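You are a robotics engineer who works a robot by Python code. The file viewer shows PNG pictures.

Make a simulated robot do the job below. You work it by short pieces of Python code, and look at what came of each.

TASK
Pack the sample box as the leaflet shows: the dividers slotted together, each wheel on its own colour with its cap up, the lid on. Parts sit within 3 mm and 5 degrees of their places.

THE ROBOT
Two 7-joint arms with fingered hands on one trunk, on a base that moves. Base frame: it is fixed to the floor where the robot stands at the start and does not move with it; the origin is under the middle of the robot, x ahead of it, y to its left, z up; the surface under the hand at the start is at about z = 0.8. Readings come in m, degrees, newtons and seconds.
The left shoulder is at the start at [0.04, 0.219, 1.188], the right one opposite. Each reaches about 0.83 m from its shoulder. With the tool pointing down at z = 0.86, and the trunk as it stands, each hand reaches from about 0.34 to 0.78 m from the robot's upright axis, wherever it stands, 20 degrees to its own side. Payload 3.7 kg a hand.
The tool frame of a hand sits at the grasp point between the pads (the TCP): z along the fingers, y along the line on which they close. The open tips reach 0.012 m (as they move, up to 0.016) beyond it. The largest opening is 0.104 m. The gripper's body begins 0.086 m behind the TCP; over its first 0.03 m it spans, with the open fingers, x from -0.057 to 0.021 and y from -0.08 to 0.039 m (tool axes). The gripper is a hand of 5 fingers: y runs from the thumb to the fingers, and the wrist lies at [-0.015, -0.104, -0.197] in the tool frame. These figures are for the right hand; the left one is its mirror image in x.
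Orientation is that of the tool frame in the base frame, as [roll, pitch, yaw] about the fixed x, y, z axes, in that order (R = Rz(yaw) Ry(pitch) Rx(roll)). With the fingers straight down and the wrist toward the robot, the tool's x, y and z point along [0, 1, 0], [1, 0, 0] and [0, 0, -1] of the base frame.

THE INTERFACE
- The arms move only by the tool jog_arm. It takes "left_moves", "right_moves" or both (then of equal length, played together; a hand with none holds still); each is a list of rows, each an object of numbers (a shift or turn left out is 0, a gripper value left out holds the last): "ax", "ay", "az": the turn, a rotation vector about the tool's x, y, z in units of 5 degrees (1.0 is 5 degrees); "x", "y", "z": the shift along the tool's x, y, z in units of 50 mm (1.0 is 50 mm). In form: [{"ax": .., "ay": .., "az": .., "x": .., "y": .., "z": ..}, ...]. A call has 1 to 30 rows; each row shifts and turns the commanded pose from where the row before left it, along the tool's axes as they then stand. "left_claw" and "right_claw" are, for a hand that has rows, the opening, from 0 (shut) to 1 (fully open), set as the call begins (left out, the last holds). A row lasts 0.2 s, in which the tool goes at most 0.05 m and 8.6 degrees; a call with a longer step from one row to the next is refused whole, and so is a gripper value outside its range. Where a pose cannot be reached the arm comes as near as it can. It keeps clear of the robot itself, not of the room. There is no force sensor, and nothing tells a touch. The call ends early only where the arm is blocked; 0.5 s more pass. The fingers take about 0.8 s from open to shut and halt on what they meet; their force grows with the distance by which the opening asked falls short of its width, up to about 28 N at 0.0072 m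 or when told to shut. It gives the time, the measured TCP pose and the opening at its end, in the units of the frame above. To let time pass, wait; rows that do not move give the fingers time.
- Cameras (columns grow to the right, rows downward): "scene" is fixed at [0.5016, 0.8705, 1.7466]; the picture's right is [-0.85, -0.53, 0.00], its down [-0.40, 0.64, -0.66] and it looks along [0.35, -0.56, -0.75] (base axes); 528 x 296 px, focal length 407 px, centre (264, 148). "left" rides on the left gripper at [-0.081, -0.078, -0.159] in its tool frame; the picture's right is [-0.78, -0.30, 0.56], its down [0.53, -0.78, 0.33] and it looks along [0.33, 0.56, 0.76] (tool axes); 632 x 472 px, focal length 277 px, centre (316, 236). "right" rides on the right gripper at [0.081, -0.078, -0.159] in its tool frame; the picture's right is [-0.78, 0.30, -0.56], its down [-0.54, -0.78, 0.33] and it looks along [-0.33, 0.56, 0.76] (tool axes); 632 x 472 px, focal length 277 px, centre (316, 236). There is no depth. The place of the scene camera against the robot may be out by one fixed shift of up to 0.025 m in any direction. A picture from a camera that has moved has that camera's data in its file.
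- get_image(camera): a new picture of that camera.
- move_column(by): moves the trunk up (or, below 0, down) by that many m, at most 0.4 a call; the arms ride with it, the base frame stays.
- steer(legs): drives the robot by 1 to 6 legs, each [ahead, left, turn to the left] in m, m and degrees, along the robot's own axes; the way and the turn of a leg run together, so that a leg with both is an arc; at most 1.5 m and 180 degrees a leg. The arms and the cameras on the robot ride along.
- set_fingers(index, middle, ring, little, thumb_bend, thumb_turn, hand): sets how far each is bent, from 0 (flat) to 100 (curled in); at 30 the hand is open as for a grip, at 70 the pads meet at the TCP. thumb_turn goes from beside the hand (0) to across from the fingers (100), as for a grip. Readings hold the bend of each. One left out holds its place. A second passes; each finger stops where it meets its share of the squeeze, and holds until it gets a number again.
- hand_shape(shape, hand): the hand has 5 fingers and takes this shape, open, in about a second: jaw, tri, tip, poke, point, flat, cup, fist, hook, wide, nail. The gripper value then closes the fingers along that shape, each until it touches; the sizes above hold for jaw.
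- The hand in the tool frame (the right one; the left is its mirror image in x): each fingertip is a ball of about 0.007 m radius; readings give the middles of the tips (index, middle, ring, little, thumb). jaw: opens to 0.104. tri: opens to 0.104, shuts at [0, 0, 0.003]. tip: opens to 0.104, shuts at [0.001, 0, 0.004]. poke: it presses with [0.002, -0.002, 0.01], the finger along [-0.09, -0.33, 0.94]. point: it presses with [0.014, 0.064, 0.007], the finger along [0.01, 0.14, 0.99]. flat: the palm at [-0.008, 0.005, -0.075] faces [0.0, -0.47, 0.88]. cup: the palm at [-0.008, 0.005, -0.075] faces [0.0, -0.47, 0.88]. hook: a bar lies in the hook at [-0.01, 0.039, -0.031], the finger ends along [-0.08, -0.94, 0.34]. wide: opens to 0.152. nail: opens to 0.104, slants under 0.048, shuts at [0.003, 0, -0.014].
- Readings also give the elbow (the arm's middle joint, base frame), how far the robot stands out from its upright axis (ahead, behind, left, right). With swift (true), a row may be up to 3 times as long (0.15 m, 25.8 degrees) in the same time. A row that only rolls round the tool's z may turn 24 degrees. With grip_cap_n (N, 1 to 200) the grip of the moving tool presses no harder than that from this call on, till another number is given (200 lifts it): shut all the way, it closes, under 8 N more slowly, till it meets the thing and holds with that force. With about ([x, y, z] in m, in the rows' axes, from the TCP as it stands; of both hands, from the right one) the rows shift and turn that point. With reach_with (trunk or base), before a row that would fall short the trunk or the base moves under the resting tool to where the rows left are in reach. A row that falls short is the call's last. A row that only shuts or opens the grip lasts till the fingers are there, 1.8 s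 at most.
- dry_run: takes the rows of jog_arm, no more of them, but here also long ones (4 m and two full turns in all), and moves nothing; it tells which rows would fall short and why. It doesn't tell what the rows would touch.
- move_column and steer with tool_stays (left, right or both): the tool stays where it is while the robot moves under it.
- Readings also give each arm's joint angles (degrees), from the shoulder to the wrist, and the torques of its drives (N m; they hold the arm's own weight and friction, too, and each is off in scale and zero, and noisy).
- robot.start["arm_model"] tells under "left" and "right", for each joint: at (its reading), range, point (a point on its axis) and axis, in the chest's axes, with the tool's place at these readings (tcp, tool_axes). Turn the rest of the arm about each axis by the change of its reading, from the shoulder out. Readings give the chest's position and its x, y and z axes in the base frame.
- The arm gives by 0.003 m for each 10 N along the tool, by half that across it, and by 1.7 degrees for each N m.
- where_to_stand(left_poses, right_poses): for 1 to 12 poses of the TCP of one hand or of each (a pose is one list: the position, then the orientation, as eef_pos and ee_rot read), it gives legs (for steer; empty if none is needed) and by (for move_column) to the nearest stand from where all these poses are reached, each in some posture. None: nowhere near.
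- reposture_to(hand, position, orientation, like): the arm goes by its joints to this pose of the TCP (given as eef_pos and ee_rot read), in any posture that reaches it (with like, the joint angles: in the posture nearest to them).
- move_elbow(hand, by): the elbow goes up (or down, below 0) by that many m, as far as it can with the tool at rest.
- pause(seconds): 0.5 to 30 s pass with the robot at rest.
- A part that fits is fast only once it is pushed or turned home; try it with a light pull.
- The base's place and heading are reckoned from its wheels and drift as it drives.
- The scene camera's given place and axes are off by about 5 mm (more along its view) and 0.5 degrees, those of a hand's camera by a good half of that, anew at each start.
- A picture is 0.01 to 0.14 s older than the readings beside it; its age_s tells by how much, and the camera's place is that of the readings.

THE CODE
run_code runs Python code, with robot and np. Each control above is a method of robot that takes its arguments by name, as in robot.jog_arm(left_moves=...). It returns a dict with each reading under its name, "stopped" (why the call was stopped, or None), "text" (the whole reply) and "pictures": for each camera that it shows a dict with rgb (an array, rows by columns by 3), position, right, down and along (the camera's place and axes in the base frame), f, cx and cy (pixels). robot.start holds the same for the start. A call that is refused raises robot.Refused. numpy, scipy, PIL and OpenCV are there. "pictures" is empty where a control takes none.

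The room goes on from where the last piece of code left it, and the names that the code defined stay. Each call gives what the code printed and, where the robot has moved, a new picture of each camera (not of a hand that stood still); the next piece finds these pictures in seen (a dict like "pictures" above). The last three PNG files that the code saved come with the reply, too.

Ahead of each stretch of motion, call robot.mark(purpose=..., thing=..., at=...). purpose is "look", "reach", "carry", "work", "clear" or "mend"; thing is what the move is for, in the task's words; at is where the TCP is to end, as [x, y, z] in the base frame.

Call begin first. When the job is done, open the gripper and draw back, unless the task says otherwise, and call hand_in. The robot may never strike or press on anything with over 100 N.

Request:
begin()

```text
The code runs in /workdir/runs/start0.
time: 0.0
left_eef_pos: [0.516, 0.2732, 1.0724]
left_ee_rot: [-179.9, 0.1, 90.0]
left_finger_gap: 0.1036
left_shape: jaw
left_bend: [30.0, 30.0, 30.0, 30.0, 30.0, 97.0]
left_fingertips: [[-0.0062, 0.0583, 0.003], [0.0113, 0.0597, 0.0036], [0.0284, 0.0597, -0.0002], [0.0429, 0.0576, -0.0188], [0.0003, -0.0586, 0.0025]]
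left_joint angles: [78.3, 58.9, -58.9, 110.0, 64.0, -86.3, 45.3]
left_joint torques: [14.81, 1.2, 5.4, -0.32, -0.67, 0.61, -0.01]
left_elbow: [0.2169, 0.4807, 1.162]
right_eef_pos: [0.5693, -0.1635, 1.1071]
right_ee_rot: [-179.9, 0.0, 90.0]
right_finger_gap: 0.1037
right_shape: jaw
right_bend: [30.0, 30.0, 30.0, 30.0, 30.0, 97.0]
right_fingertips: [[0.0059, 0.0578, 0.0029], [-0.0112, 0.0589, 0.0036], [-0.027, 0.0592, 0.0004], [-0.0431, 0.0572, -0.0187], [0.0004, -0.0596, 0.0024]]
right_joint angles: [94.3, 38.9, -74.2, 95.5, -115.4, 86.7, -126.2]
right_joint torques: [16.69, -0.74, 7.52, -0.18, -0.58, -0.41, -0.01]
right_elbow: [0.2991, -0.4042, 1.2134]
trunk travel left (down, up): [-0.425, 0.046]
robot x, y, heading: [-0.003, 0.0006, 0.0]
stands out: [0.646, 0.326, 0.558, 0.476]
chest position: [0.0039, 0.0015, 1.1878]
chest axes: [[1.0, 0.0, -0.0026], [0.0, 1.0, -0.0005], [0.0026, 0.0005, 1.0]]
at 0 s; pictures: scene, right, left
```

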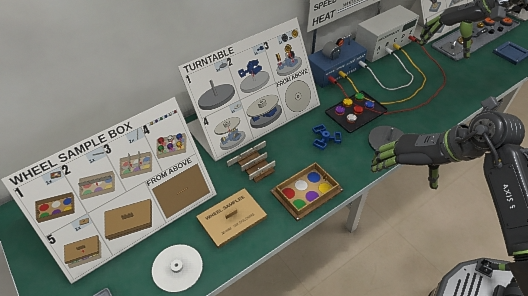

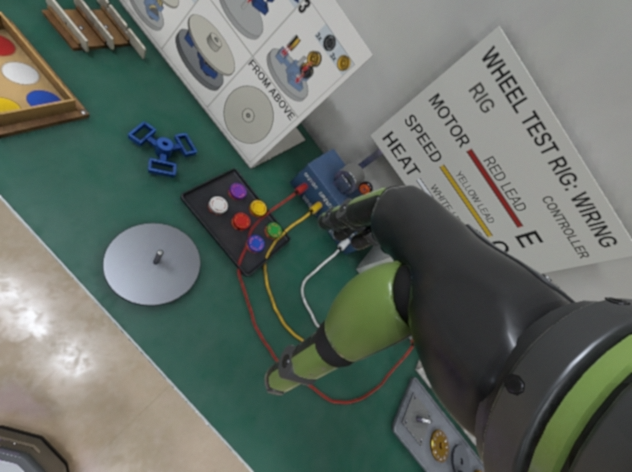

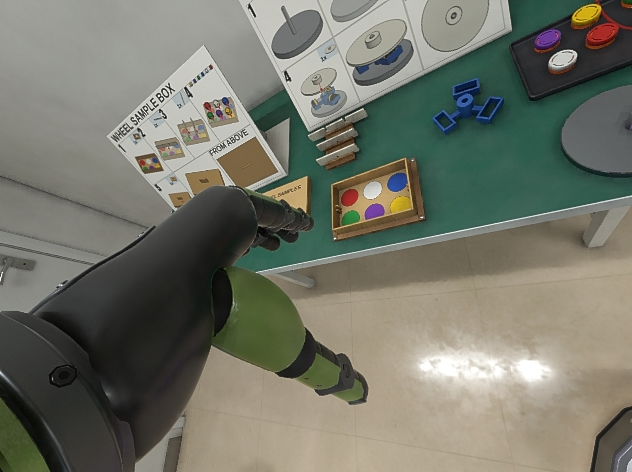

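```python
from PIL import Image
import os, json
print(robot.start.keys())
P=robot.start['pictures']
for k,p in P.items():
    print(k,{a:(np.round(b,4).tolist() if a!='rgb' else b.shape) for a,b in p.items() if not isinstance(b,str)})
def crop(p,box,s,name):
    im=Image.fromarray(p['rgb'] if isinstance(p,dict) else p).crop(box)
    im=im.resize((im.width*s,im.height*s),Image.BICUBIC); im.save(name)
crop(P['scene'],(0,85,230,296),5,'a.png')
crop(P['scene'],(185,60,425,260),5,'b.png')
crop(P['left'],(90,30,450,260),4,'c.png')
print(robot.start['arm_model'])
print(robot.start['text'])
```

```text
dict_keys(['stopped', 'text', 'time', 'left_eef_pos', 'left_ee_rot', 'left_finger_gap', 'left_shape', 'left_bend', 'left_fingertips', 'left_joint angles', 'left_joint torques', 'left_elbow', 'right_eef_pos', 'right_ee_rot', 'right_finger_gap', 'right_shape', 'right_bend', 'right_fingertips', 'right_joint angles', 'right_joint torques', 'right_elbow', 'trunk travel left (down, up)', 'robot x, y, heading', 'stands out', 'chest position', 'chest axes', 'pictures', 'arm_model'])
scene {'position': [0.5016, 0.8705, 1.7466], 'right': [-0.8463, -0.5326, 0.0], 'down': [-0.4007, 0.6367, -0.6588], 'along': [0.3509, -0.5576, -0.7523], 'f': 406.6, 'cx': 264.0, 'cy': 148.0, 'age_s': 0.092, 'rgb': (296, 528, 3)}
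right {'position': [0.4917, -0.0826, 1.266], 'right': [0.2953, -0.7768, 0.5563], 'down': [-0.7772, -0.5339, -0.333], 'along': [0.5558, -0.334, -0.7613], 'f': 277.3, 'cx': 316.0, 'cy': 236.0, 'age_s': 0.118, 'rgb': (472, 632, 3)}
left {'position': [0.437, 0.1925, 1.2331], 'right': [-0.297, -0.7778, -0.5539], 'down': [-0.7778, 0.5335, -0.3321], 'along': [0.5538, 0.3322, -0.7635], 'f': 277.3, 'cx': 316.0, 'cy': 236.0, 'age_s': 0.092, 'rgb': (472, 632, 3)}
{'left': {'at': [78.3, 58.9, -58.86, 110.02, 64.02, -86.28, 45.27], 'range': [[-66.0, 170.0], [-23.0, 147.0], [-147.0, 147.0], [2.0, 144.0], [-164.0, 164.0], [-115.0, 115.0], [-172.0, 172.0]], 'point': [[0.0369, 0.15, 0.0008], [0.0369, 0.2185, 0.0008], [0.085, 0.3, -0.009], [0.2138, 0.4813, -0.0247], [0.2851, 0.4279, 0.0108], [0.4043, 0.2868, 0.0851], [0.4376, 0.2868, 0.0413]], 'axis': [[0.0, -1.0, -0.0005], [0.2002, -0.0005, 0.9798], [-0.5061, -0.8563, 0.103], [0.2624, -0.2666, -0.9274], [-0.5987, 0.7087, -0.3732], [-0.5654, -0.704, -0.4299], [-0.605, -0.0003, 0.7962]], 'slides': [False, False, False, False, False, False, False], 'tcp': [0.5095, 0.2719, -0.1117], 'tool_axes': [[-0.0005, 1.0, 0.0001], [1.0, 0.0005, 0.004], [0.004, 0.0001, -1.0]]}, 'right': {'at': [94.3, 38.91, -74.22, 95.47, -115.43, 86.66, -126.24], 'range': [[-66.0, 170.0], [-23.0, 147.0], [-147.0, 147.0], [2.0, 144.0], [-164.0, 164.0], [-115.0, 115.0], [-172.0, 172.0]], 'point': [[0.0369, -0.1513, 0.0006], [0.0369, -0.2198, 0.0006], [0.1107, -0.2796, 0.0063], [0.2946, -0.4041, 0.026], [0.3584, -0.3397, 0.0569], [0.459, -0.1794, 0.1189], [0.4923, -0.1794, 0.0751]], 'axis': [[0.0, -1.0, -0.0005], [0.0775, 0.0005, -0.997], [0.7757, -0.6282, 0.06], [-0.2449, -0.2121, 0.9461], [0.505, 0.8051, 0.3112], [-0.6423, 0.5914, -0.4876], [0.605, 0.0006, -0.7962]], 'slides':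 [False, False, False, False, False, False, False], 'tcp': [0.5642, -0.1643, -0.0779], 'tool_axes': [[-0.0001, 1.0, 0.0007], [1.0, 0.0001, 0.004], [0.004, 0.0007, -1.0]]}}
time: 0.0
left_eef_pos: [0.516, 0.2732, 1.0724]
left_ee_rot: [-179.9, 0.1, 90.0]
left_finger_gap: 0.1036
left_shape: jaw
left_bend: [30.0, 30.0, 30.0, 30.0, 30.0, 97.0]
left_fingertips: [[-0.0062, 0.0583, 0.003], [0.0113, 0.0597, 0.0036], [0.0284, 0.0597, -0.0002], [0.0429, 0.0576, -0.0188], [0.0003, -0.0586, 0.0025]]
left_joint angles: [78.3, 58.9, -58.9, 110.0, 64.0, -86.3, 45.3]
left_joint torques: [14.81, 1.2, 5.4, -0.32, -0.67, 0.61, -0.01]
left_elbow: [0.2169, 0.4807, 1.162]
right_eef_pos: [0.5693, -0.1635, 1.1071]
right_ee_rot: [-179.9, 0.0, 90.0]
right_finger_gap: 0.1037
right_shape: jaw
right_bend: [30.0, 30.0, 30.0, 30.0, 30.0, 97.0]
right_fingertips: [[0.0059, 0.0578, 0.0029], [-0.0112, 0.0589, 0.0036], [-0.027, 0.0592, 0.0004], [-0.0431, 0.0572, -0.0187], [0.0004, -0.0596, 0.0024]]
right_joint angles: [94.3, 38.9, -74.2, 95.5, -115.4, 86.7, -126.2]
right_joint torques: [16.69, -0.74, 7.52, -0.18, -0.58, -0.41, -0.01]
right_elbow: [0.2991, -0.4042, 1.2134]
trunk travel left (down, up): [-0.425, 0.046]
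robot x, y, heading: [-0.003, 0.0006, 0.0]
stands out: [0.646, 0.326, 0.558, 0.476]
chest position: [0.0039, 0.0015, 1.1878]
chest axes: [[1.0, 0.0, -0.0026], [0.0, 1.0, -0.0005], [0.0026, 0.0005, 1.0]]
at 0 s; pictures: a.png, b.png, c.png
```

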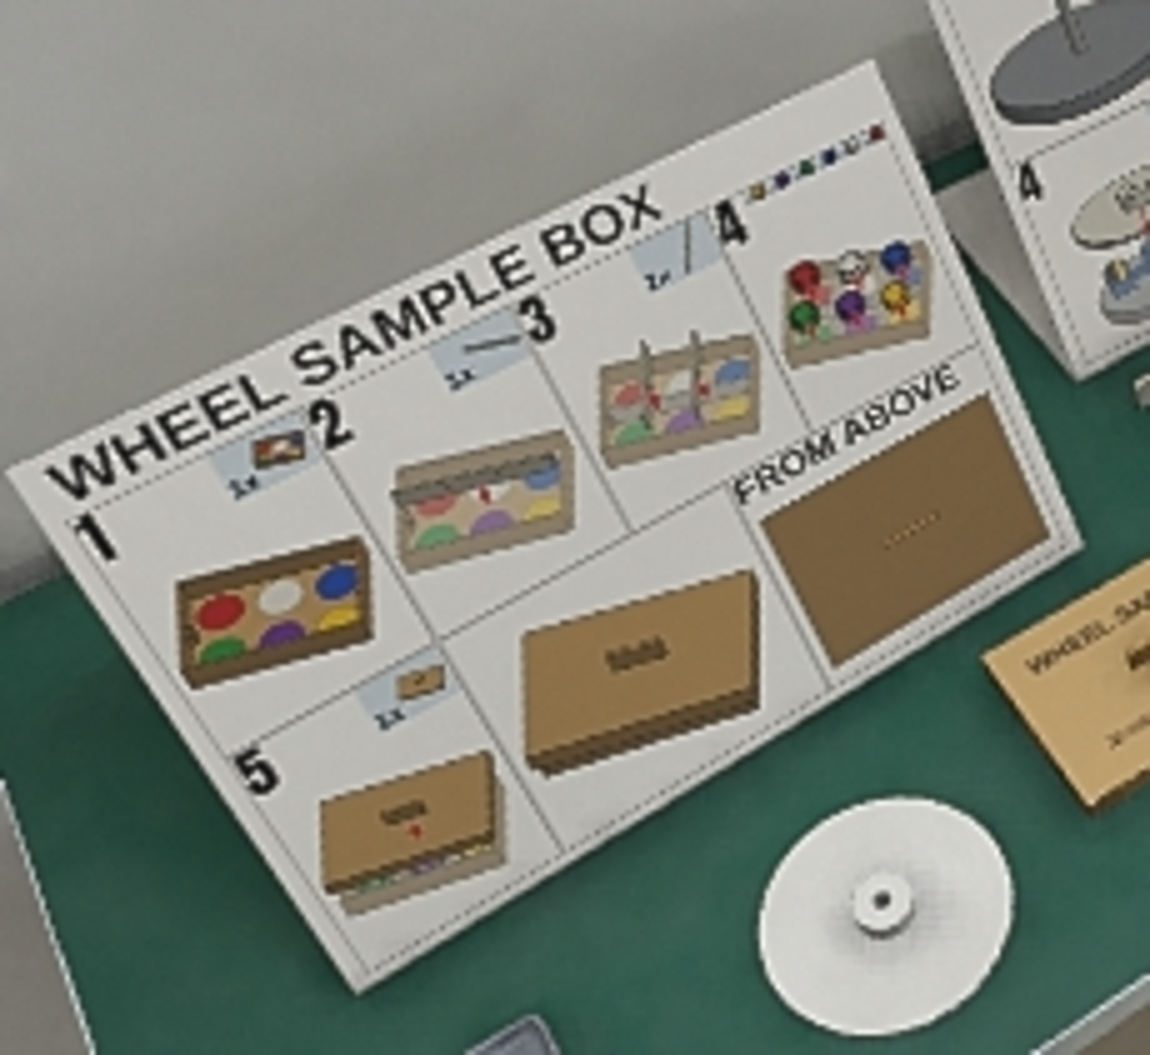

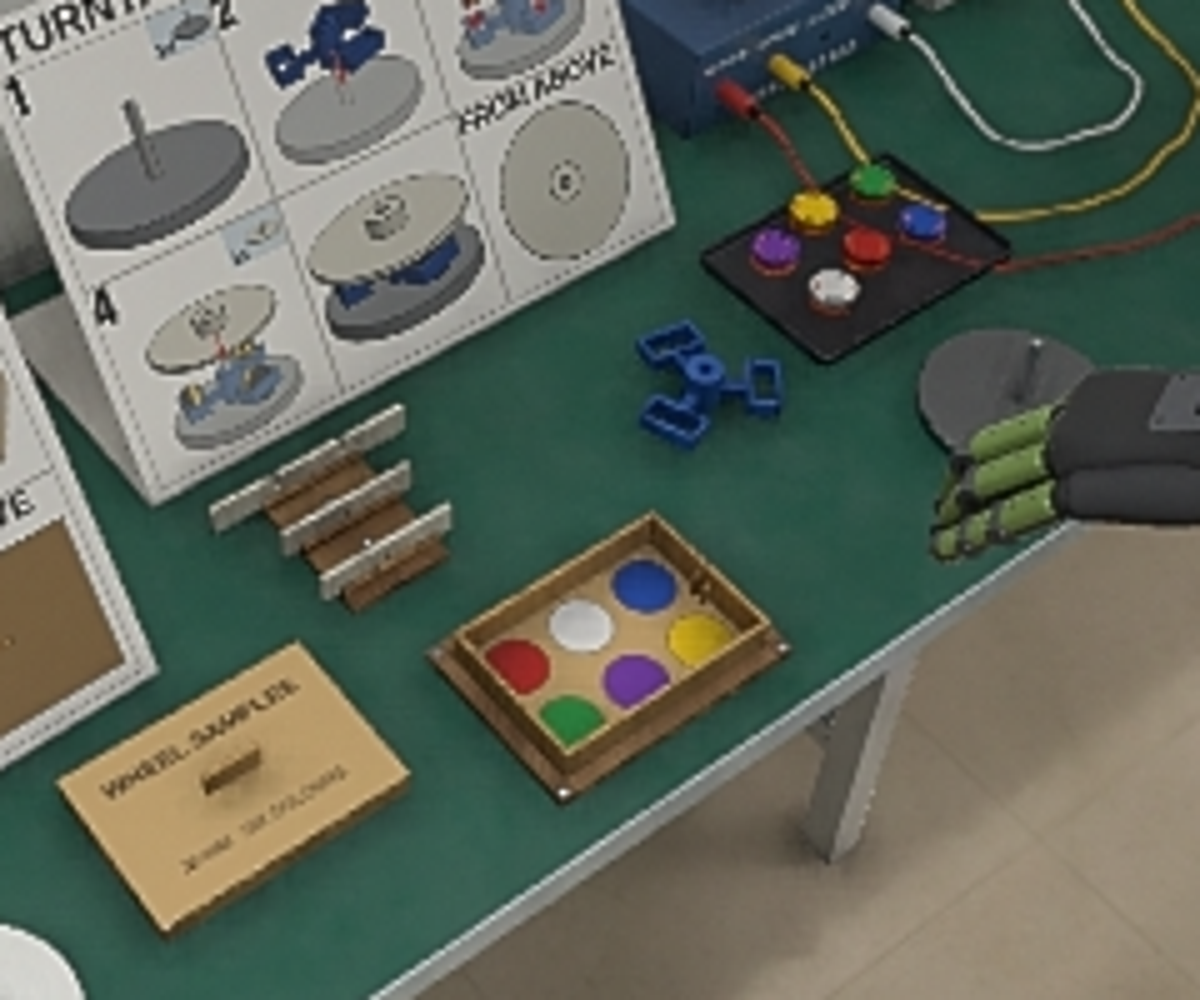

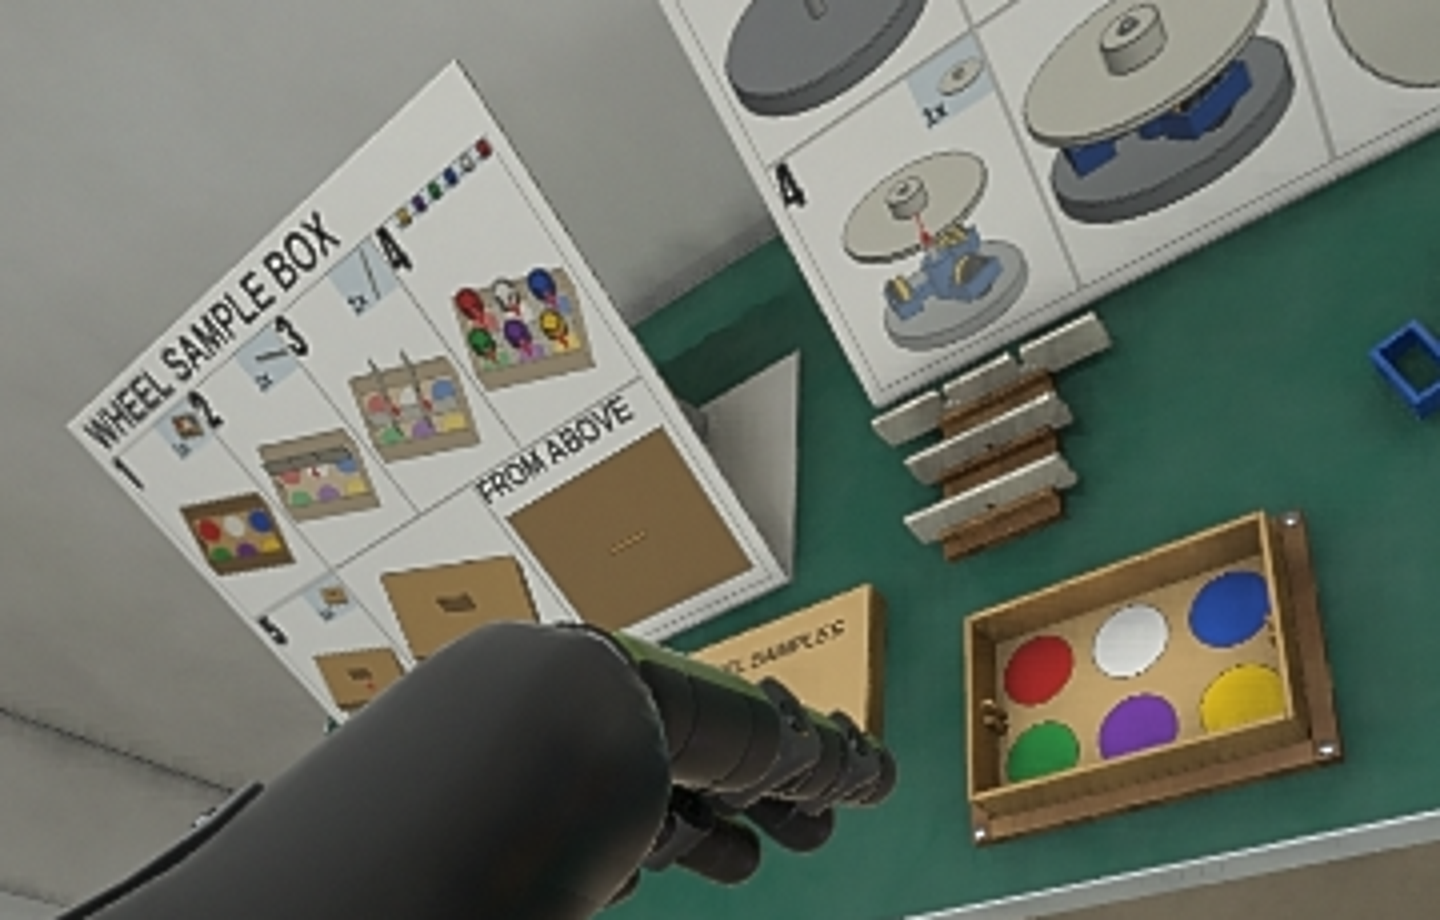

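```python
import cv2
from scipy.spatial.transform import Rotation as Rot
def cam(p):
    R=np.array([p['right'],p['down'],p['along']],float)
    u,s,vt=np.linalg.svd(R); R=u@vt
    return np.array(p['position'],float),R,p['f'],p['cx'],p['cy']
def proj(p,X):
    c,R,f,cx,cy=cam(p); X=np.asarray(X,float); q=(X-c)@R.T
    return np.stack([cx+f*q[...,0]/q[...,2],cy+f*q[...,1]/q[...,2]],-1)
def ray(p,uv):
    c,R,f,cx,cy=cam(p); d=np.array([(uv[0]-cx)/f,(uv[1]-cy)/f,1.])@R
    return c,d/np.linalg.norm(d)
def onz(p,uv,z):
    c,d=ray(p,uv); return c+d*(z-c[2])/d[2]
def tri(obs):
    A=np.zeros((3,3));b=np.zeros(3)
    for p,uv in obs:
        c,d=ray(p,uv); M=np.eye(3)-np.outer(d,d); A+=M;b+=M@c
    X=np.linalg.solve(A,b)
    return X,[np.round(proj(p,X)-np.array(uv),2) for p,uv in obs]
def zoom(p,box,s,name,pts=None,lines=None,grid=10):
    from PIL import ImageDraw
    im=Image.fromarray(p['rgb']).crop(box); im=im.resize((im.width*s,im.height*s),Image.BICUBIC)
    d=ImageDraw.Draw(im)
    if grid:
        for u in range((box[0]//grid+1)*grid,box[2],grid):
            d.line([((u-box[0])*s,0),((u-box[0])*s,8)],fill=(255,255,0)); d.text(((u-box[0])*s+2,8),str(u),fill=(255,255,0))
        for v in range((box[1]//grid+1)*grid,box[3],grid):
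            d.line([(0,(v-box[1])*s),(8,(v-box[1])*s)],fill=(255,255,0)); d.text((10,(v-box[1])*s-5),str(v),fill=(255,255,0))
    if pts is not None:
        for X in pts:
            u,v=proj(p,X) if len(X)==3 else X
            x,y=(u-box[0])*s,(v-box[1])*s
            d.line([(x-5,y),(x+5,y)],fill=(255,0,255)); d.line([(x,y-5),(x,y+5)],fill=(255,0,255))
    if lines is not None:
        for L in lines:
            q=(proj(p,np.array(L))-np.array(box[:2]))*s
            d.line([tuple(a) for a in q],fill=(0,255,255))
    im.save(name)
P0={k:dict(v) for k,v in P.items()}
zoom(P0['left'],(295,95,435,250),8,'a.png')
zoom(P0['right'],(0,0,170,150),7,'b.png')
zoom(P0['scene'],(220,130,350,230),10,'c.png')
```

```text
at 0 s; pictures: a.png, b.png, c.png
```

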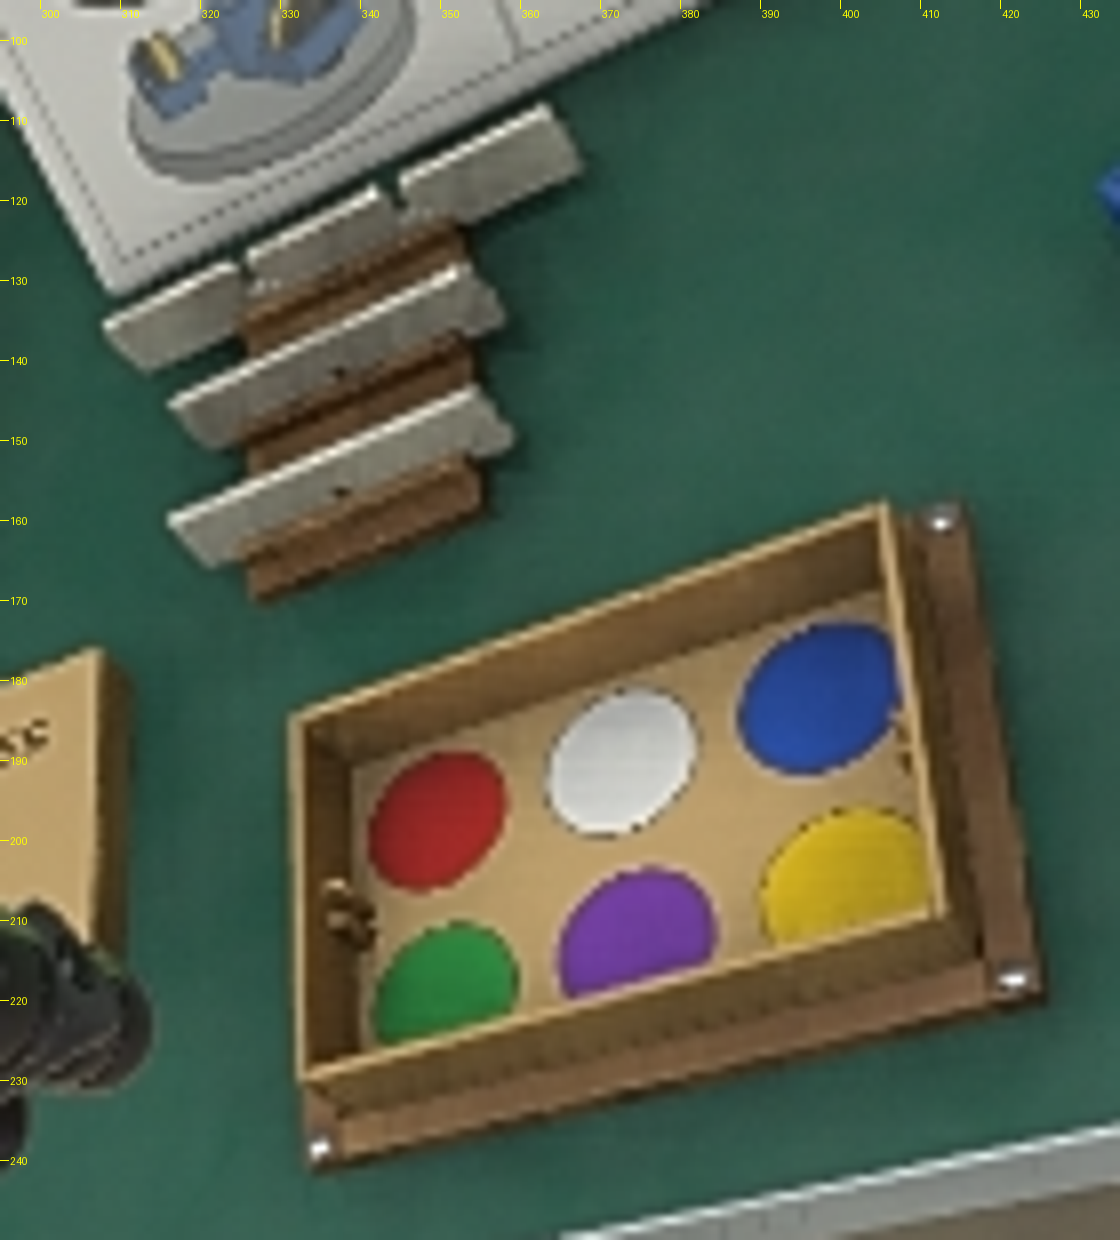

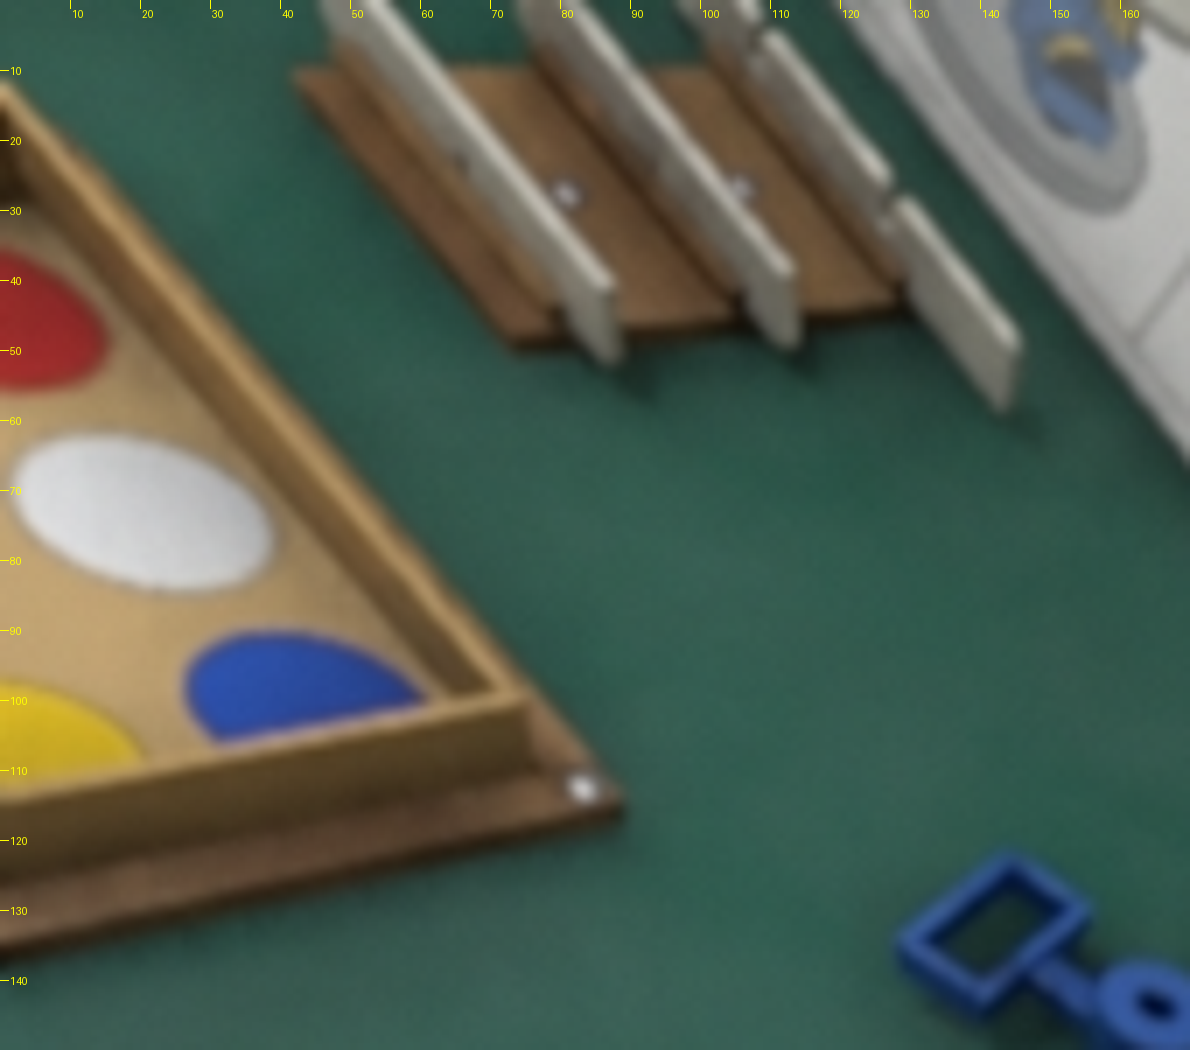

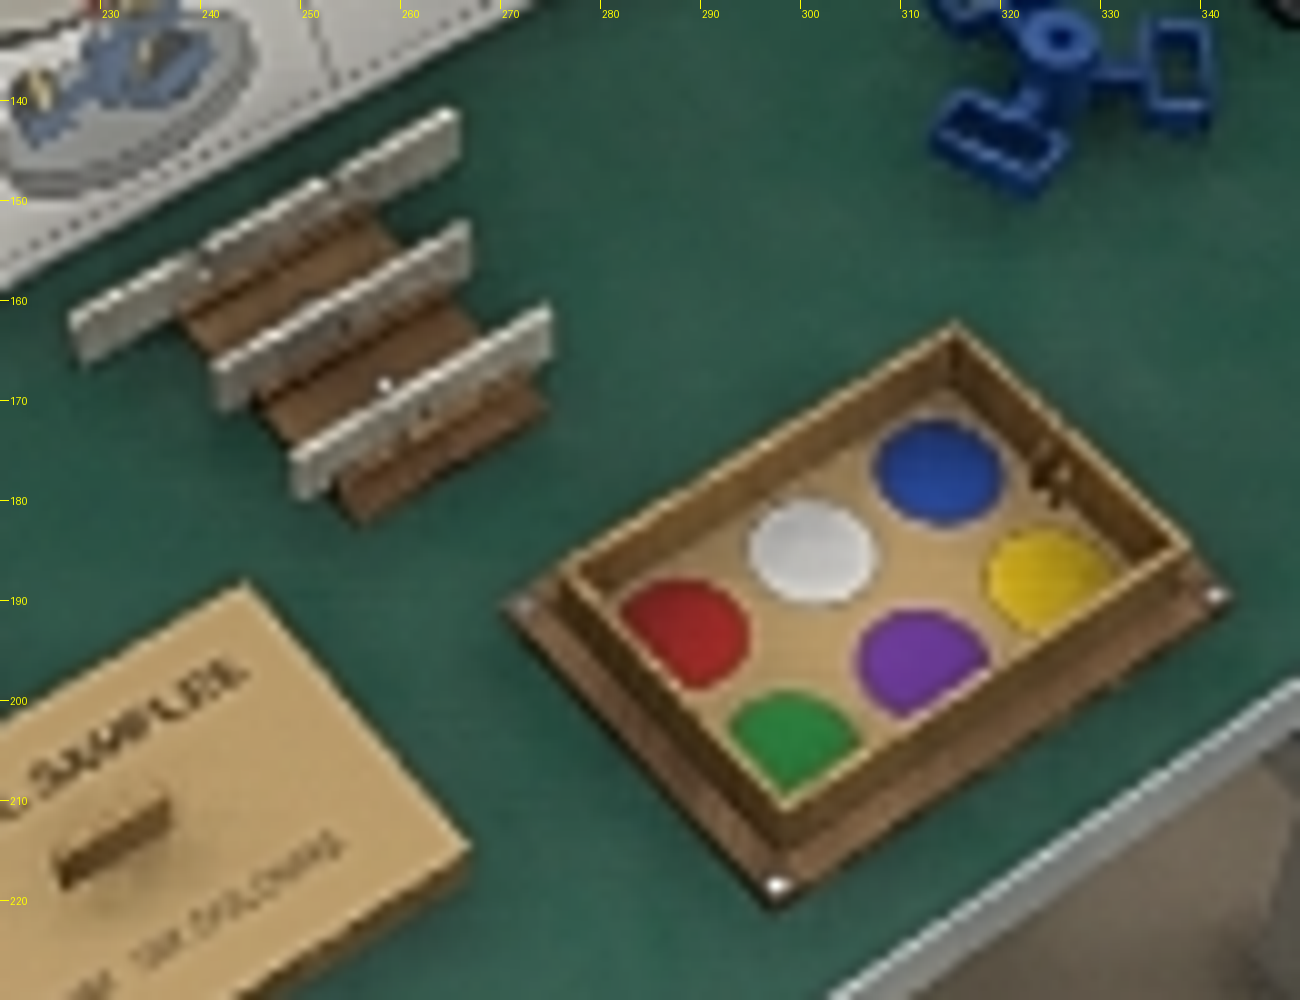

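```python
L,Rr,S=P0['left'],P0['right'],P0['scene']
def z2(box,s,xy): return (box[0]+xy[0]/s, box[1]+xy[1]/s)
bl=lambda x,y: z2((295,95),8,(x,y)); br=lambda x,y:z2((0,0),7,(x,y)); bs=lambda x,y:z2((220,130),10,(x,y))
pts={
'screw_blue':dict(L=bl(940,522),R=br(582,788)),
'screw_yel':dict(L=bl(1013,979),S=bs(1216,595)),
'screw_green':dict(L=bl(320,1148),S=bs(777,885)),
'rim_blue':dict(L=bl(884,503),R=br(525,698),S=bs(955,320)),
'rim_red':dict(L=bl(292,718),S=bs(562,568)),
'rim_green':dict(L=bl(302,1082),S=bs(785,810)),
'rim_yel':dict(L=bl(945,915),S=bs(1190,546)),
'white':dict(L=bl(621,762),R=br(143,512),S=bs(812,551)),
'long_r':dict(L=bl(545,108),R=br(1012,340),S=bs(452,113)),
'long_l':dict(L=bl(106,327),S=bs(73,320)),
's1_r':dict(L=bl(463,268),R=br(786,268),S=bs(466,224)),
's1_l':dict(L=bl(170,405),S=bs(216,368)),
's2_r':dict(L=bl(476,388),R=br(603,287),S=bs(548,307)),
's2_l':dict(L=bl(170,520),S=bs(294,458)),
'lid_c':dict(L=bl(98,650),S=bs(245,582)),
}
cams=dict(L=L,R=Rr,S=S)
for k,o in pts.items():
    X,e=tri([(cams[c],uv) for c,uv in o.items()])
    s=f'{k} {np.round(X,4)} {e}'
    if 'L' in o and 'R' in o:
        X2,e2=tri([(cams[c],o[c]) for c in 'LR']); s+=f'  LR {np.round(X2,4)} {e2}'
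    print(s)
zoom(L,(490,0,632,120),8,'a.png')
zoom(Rr,(170,160,310,290),8,'b.png')
zoom(S,(315,80,395,140),14,'c.png')
```

```text
screw_blue [0.7656 0.1516 0.8084] [array([-1.11, -1.02]), array([-0.58,  1.66])]  LR [0.7656 0.1516 0.8084] [array([-1.11, -1.02]), array([-0.58,  1.66])]
screw_yel [0.6669 0.1901 0.8021] [array([-0.73, -3.88]), array([1.21, 2.  ])]
screw_green [0.7243 0.3415 0.8061] [array([-0.69, -3.62]), array([1.39, 2.34])]
rim_blue [0.768  0.1595 0.8278] [array([-2.1 , -2.71]), array([1.93, 1.12]), array([1.26, 1.8 ])]  LR [0.7638 0.16   0.8284] [array([-1.32, -1.23]), array([-0.69,  2.05])]
rim_red [0.8209 0.2962 0.8268] [array([-0.38, -2.69]), array([0.69, 1.83])]
rim_green [0.7289 0.332  0.8264] [array([-0.67, -3.65]), array([1.31, 2.33])]
rim_yel [0.6765 0.1937 0.8225] [array([-0.67, -3.99]), array([1.16, 2.06])]
white [0.7703 0.2376 0.803 ] [array([-1.9 , -2.78]), array([1.92, 1.3 ]), array([1.35, 1.9 ])]  LR [0.7666 0.2381 0.8028] [array([-1.31, -1.24]), array([-0.72,  2.3 ])]
long_r [0.9379 0.1672 0.828 ] [array([-1.45, -1.29]), array([1.04, 1.26]), array([0.55, 0.97])]  LR [0.9332 0.167  0.83  ] [array([-0.89, -0.87]), array([-0.39,  1.48])]
long_l [0.9887 0.2954 0.8264] [array([-0.22, -1.89]), array([0.29, 1.41])]
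s1_r [0.9094 0.2047 0.8291] [array([-1.16, -2.01]), array([0.87, 1.02]), array([0.59, 1.4 ])]  LR [0.9077 0.2056 0.8279] [array([-0.94, -0.89]), array([-0.39,  1.63])]
s1_l [0.9429 0.2885 0.827 ] [array([-0.24, -2.07]), array([0.36, 1.5 ])]
s2_r [0.8717 0.2186 0.8285] [array([-1.41, -1.81]), array([1.65, 0.96]), array([0.86, 1.54])]  LR [0.8677 0.2187 0.8292] [array([-0.85, -0.8 ]), array([-0.35,  1.51])]
s2_l [0.9061 0.303  0.8264] [array([-0.26, -2.04]), array([0.42, 1.48])]
lid_c [0.8971 0.3407 0.8153] [array([-0.39, -2.61]), array([0.66, 1.98])]
at 0 s; pictures: a.png, b.png, c.png
```

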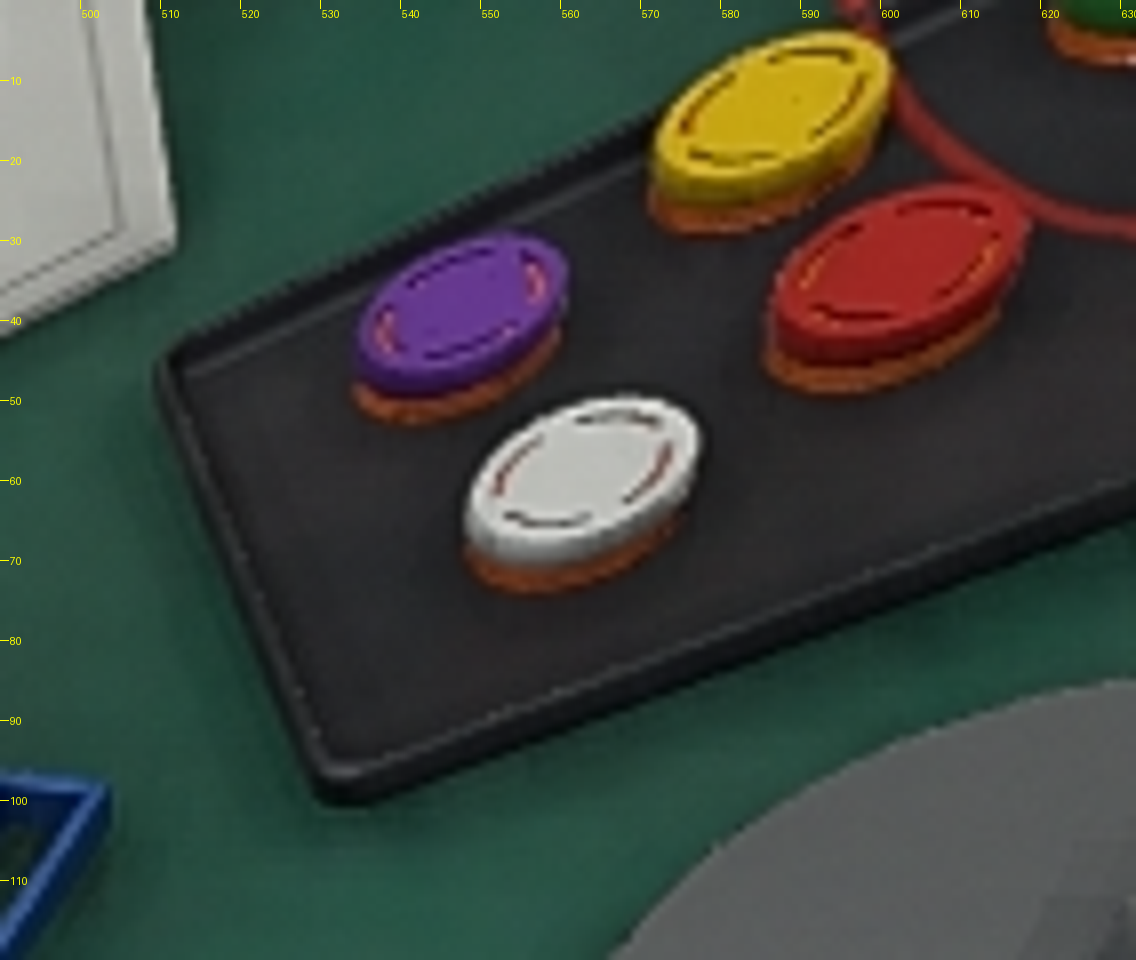

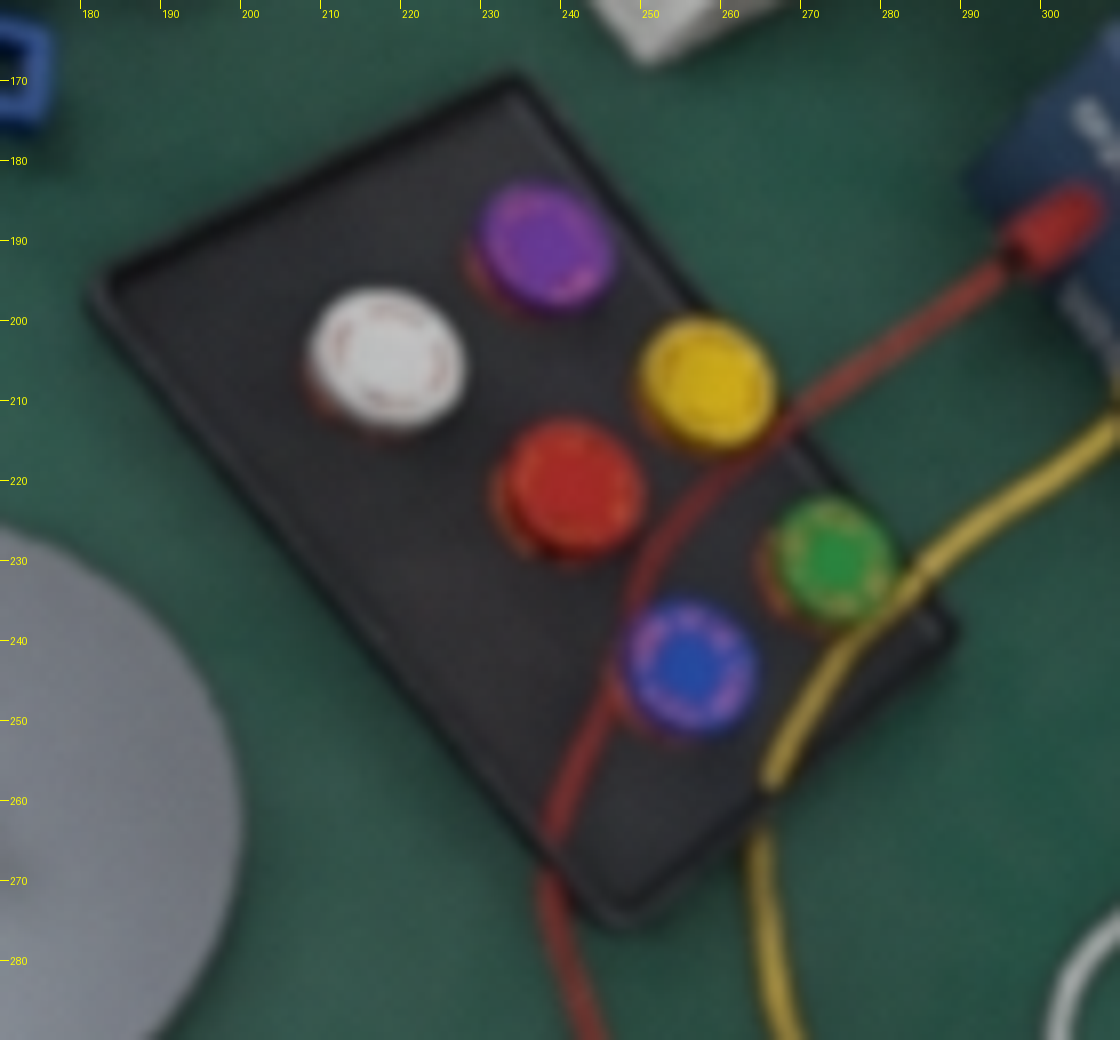

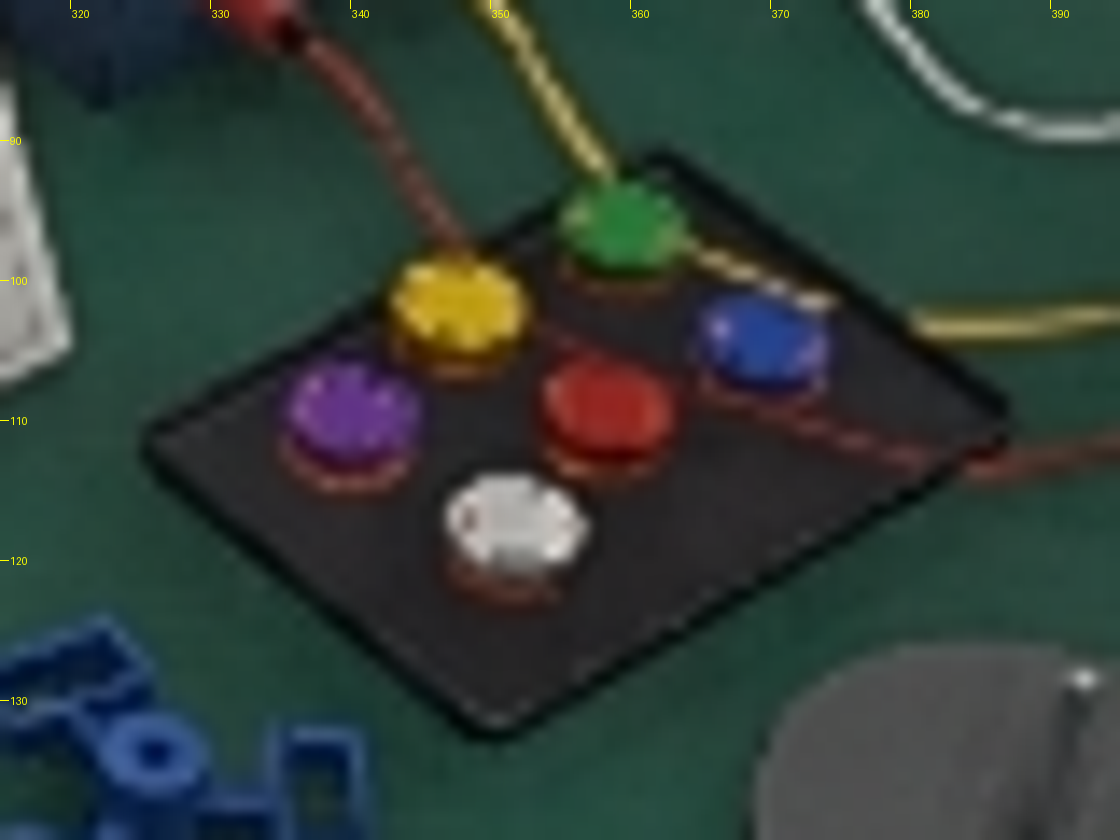

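```python
al=lambda x,y:z2((490,0),8,(x,y)); ar=lambda x,y:z2((170,160),8,(x,y)); as_=lambda x,y:z2((315,80),14,(x,y))
wp={'purple':dict(L=al(462,303),R=ar(548,245),S=as_(353,408)),
'white':dict(L=al(584,467),R=ar(389,355),S=as_(517,517)),
'yellow':dict(L=al(772,106),R=ar(709,380),S=as_(460,300)),
'red':dict(L=al(900,260),R=ar(576,485),S=as_(610,405)),
'green':dict(R=ar(835,557),S=as_(624,223)),
'blue':dict(R=ar(692,665),S=as_(765,336))}
for k,o in wp.items():
    X,e=tri([(cams[c],uv) for c,uv in o.items()]); s=f'{k} {np.round(X,4)} {e}'
    if 'L' in o: s+=str(tri([(cams[c],o[c]) for c in 'LR']))
    print(s)
def ortho(p,c,th,z,w,h,res):
    # picture up = u (inward), picture left = v
    U=np.array([np.cos(th),np.sin(th),0]);V=np.array([-np.sin(th),np.cos(th),0])
    jj,ii=np.meshgrid(np.arange(int(w/res)),np.arange(int(h/res)))
    X=np.array([c[0],c[1],z])+(-(jj+.5)*res+w/2)[...,None]*V+(-(ii+.5)*res+h/2)[...,None]*U
    q=(proj(p,X)-0.5).astype(np.float32)
    return cv2.remap(p['rgb'],q[...,0],q[...,1],cv2.INTER_CUBIC)
th=np.radians(-21.3)
Image.fromarray(ortho(S,(0.8,0.2),th,0.8,1.2,0.8,0.001)).save('a.png')
Image.fromarray(ortho(L,(0.8,0.2),th,0.8,1.2,0.8,0.001)).save('b.png')
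Image.fromarray(ortho(Rr,(0.8,0.2),th,0.8,1.2,0.8,0.001)).save('c.png')
```

```text
purple [ 0.8088 -0.1019  0.8119] [array([-4.67,  0.34]), array([1.97, 0.81]), array([1.28, 0.85])](array([ 0.79779651, -0.09825277,  0.82230302]), [array([-1.24, -1.  ]), array([-0.48,  1.19])])
white [ 0.7591 -0.0866  0.8136] [array([-5.35, -0.11]), array([2.26, 0.75]), array([1.56, 1.04])](array([ 0.74909158, -0.0833136 ,  0.82357253]), [array([-1.53, -1.13]), array([-0.56,  1.41])])
yellow [ 0.8028 -0.1506  0.8121] [array([-5.79,  1.12]), array([2.1, 0.7]), array([1.4, 0.8])](array([ 0.79021611, -0.14499092,  0.82443754]), [array([-1.31, -0.97]), array([-0.45,  1.12])])
red [ 0.7571 -0.1358  0.8125] [array([-6.38,  0.88]), array([1.99, 0.83]), array([1.49, 0.7 ])](array([ 0.74652407, -0.13116262,  0.82407907]), [array([-1.69, -1.14]), array([-0.55,  1.39])])
green [ 0.7825 -0.1953  0.8124] [array([ 1.41, -1.16]), array([0.53, 0.9 ])]
blue [ 0.7373 -0.1764  0.8117] [array([ 1.56, -1.42]), array([0.67, 0.93])]
at 0 s; pictures: a.png, b.png, c.png
```

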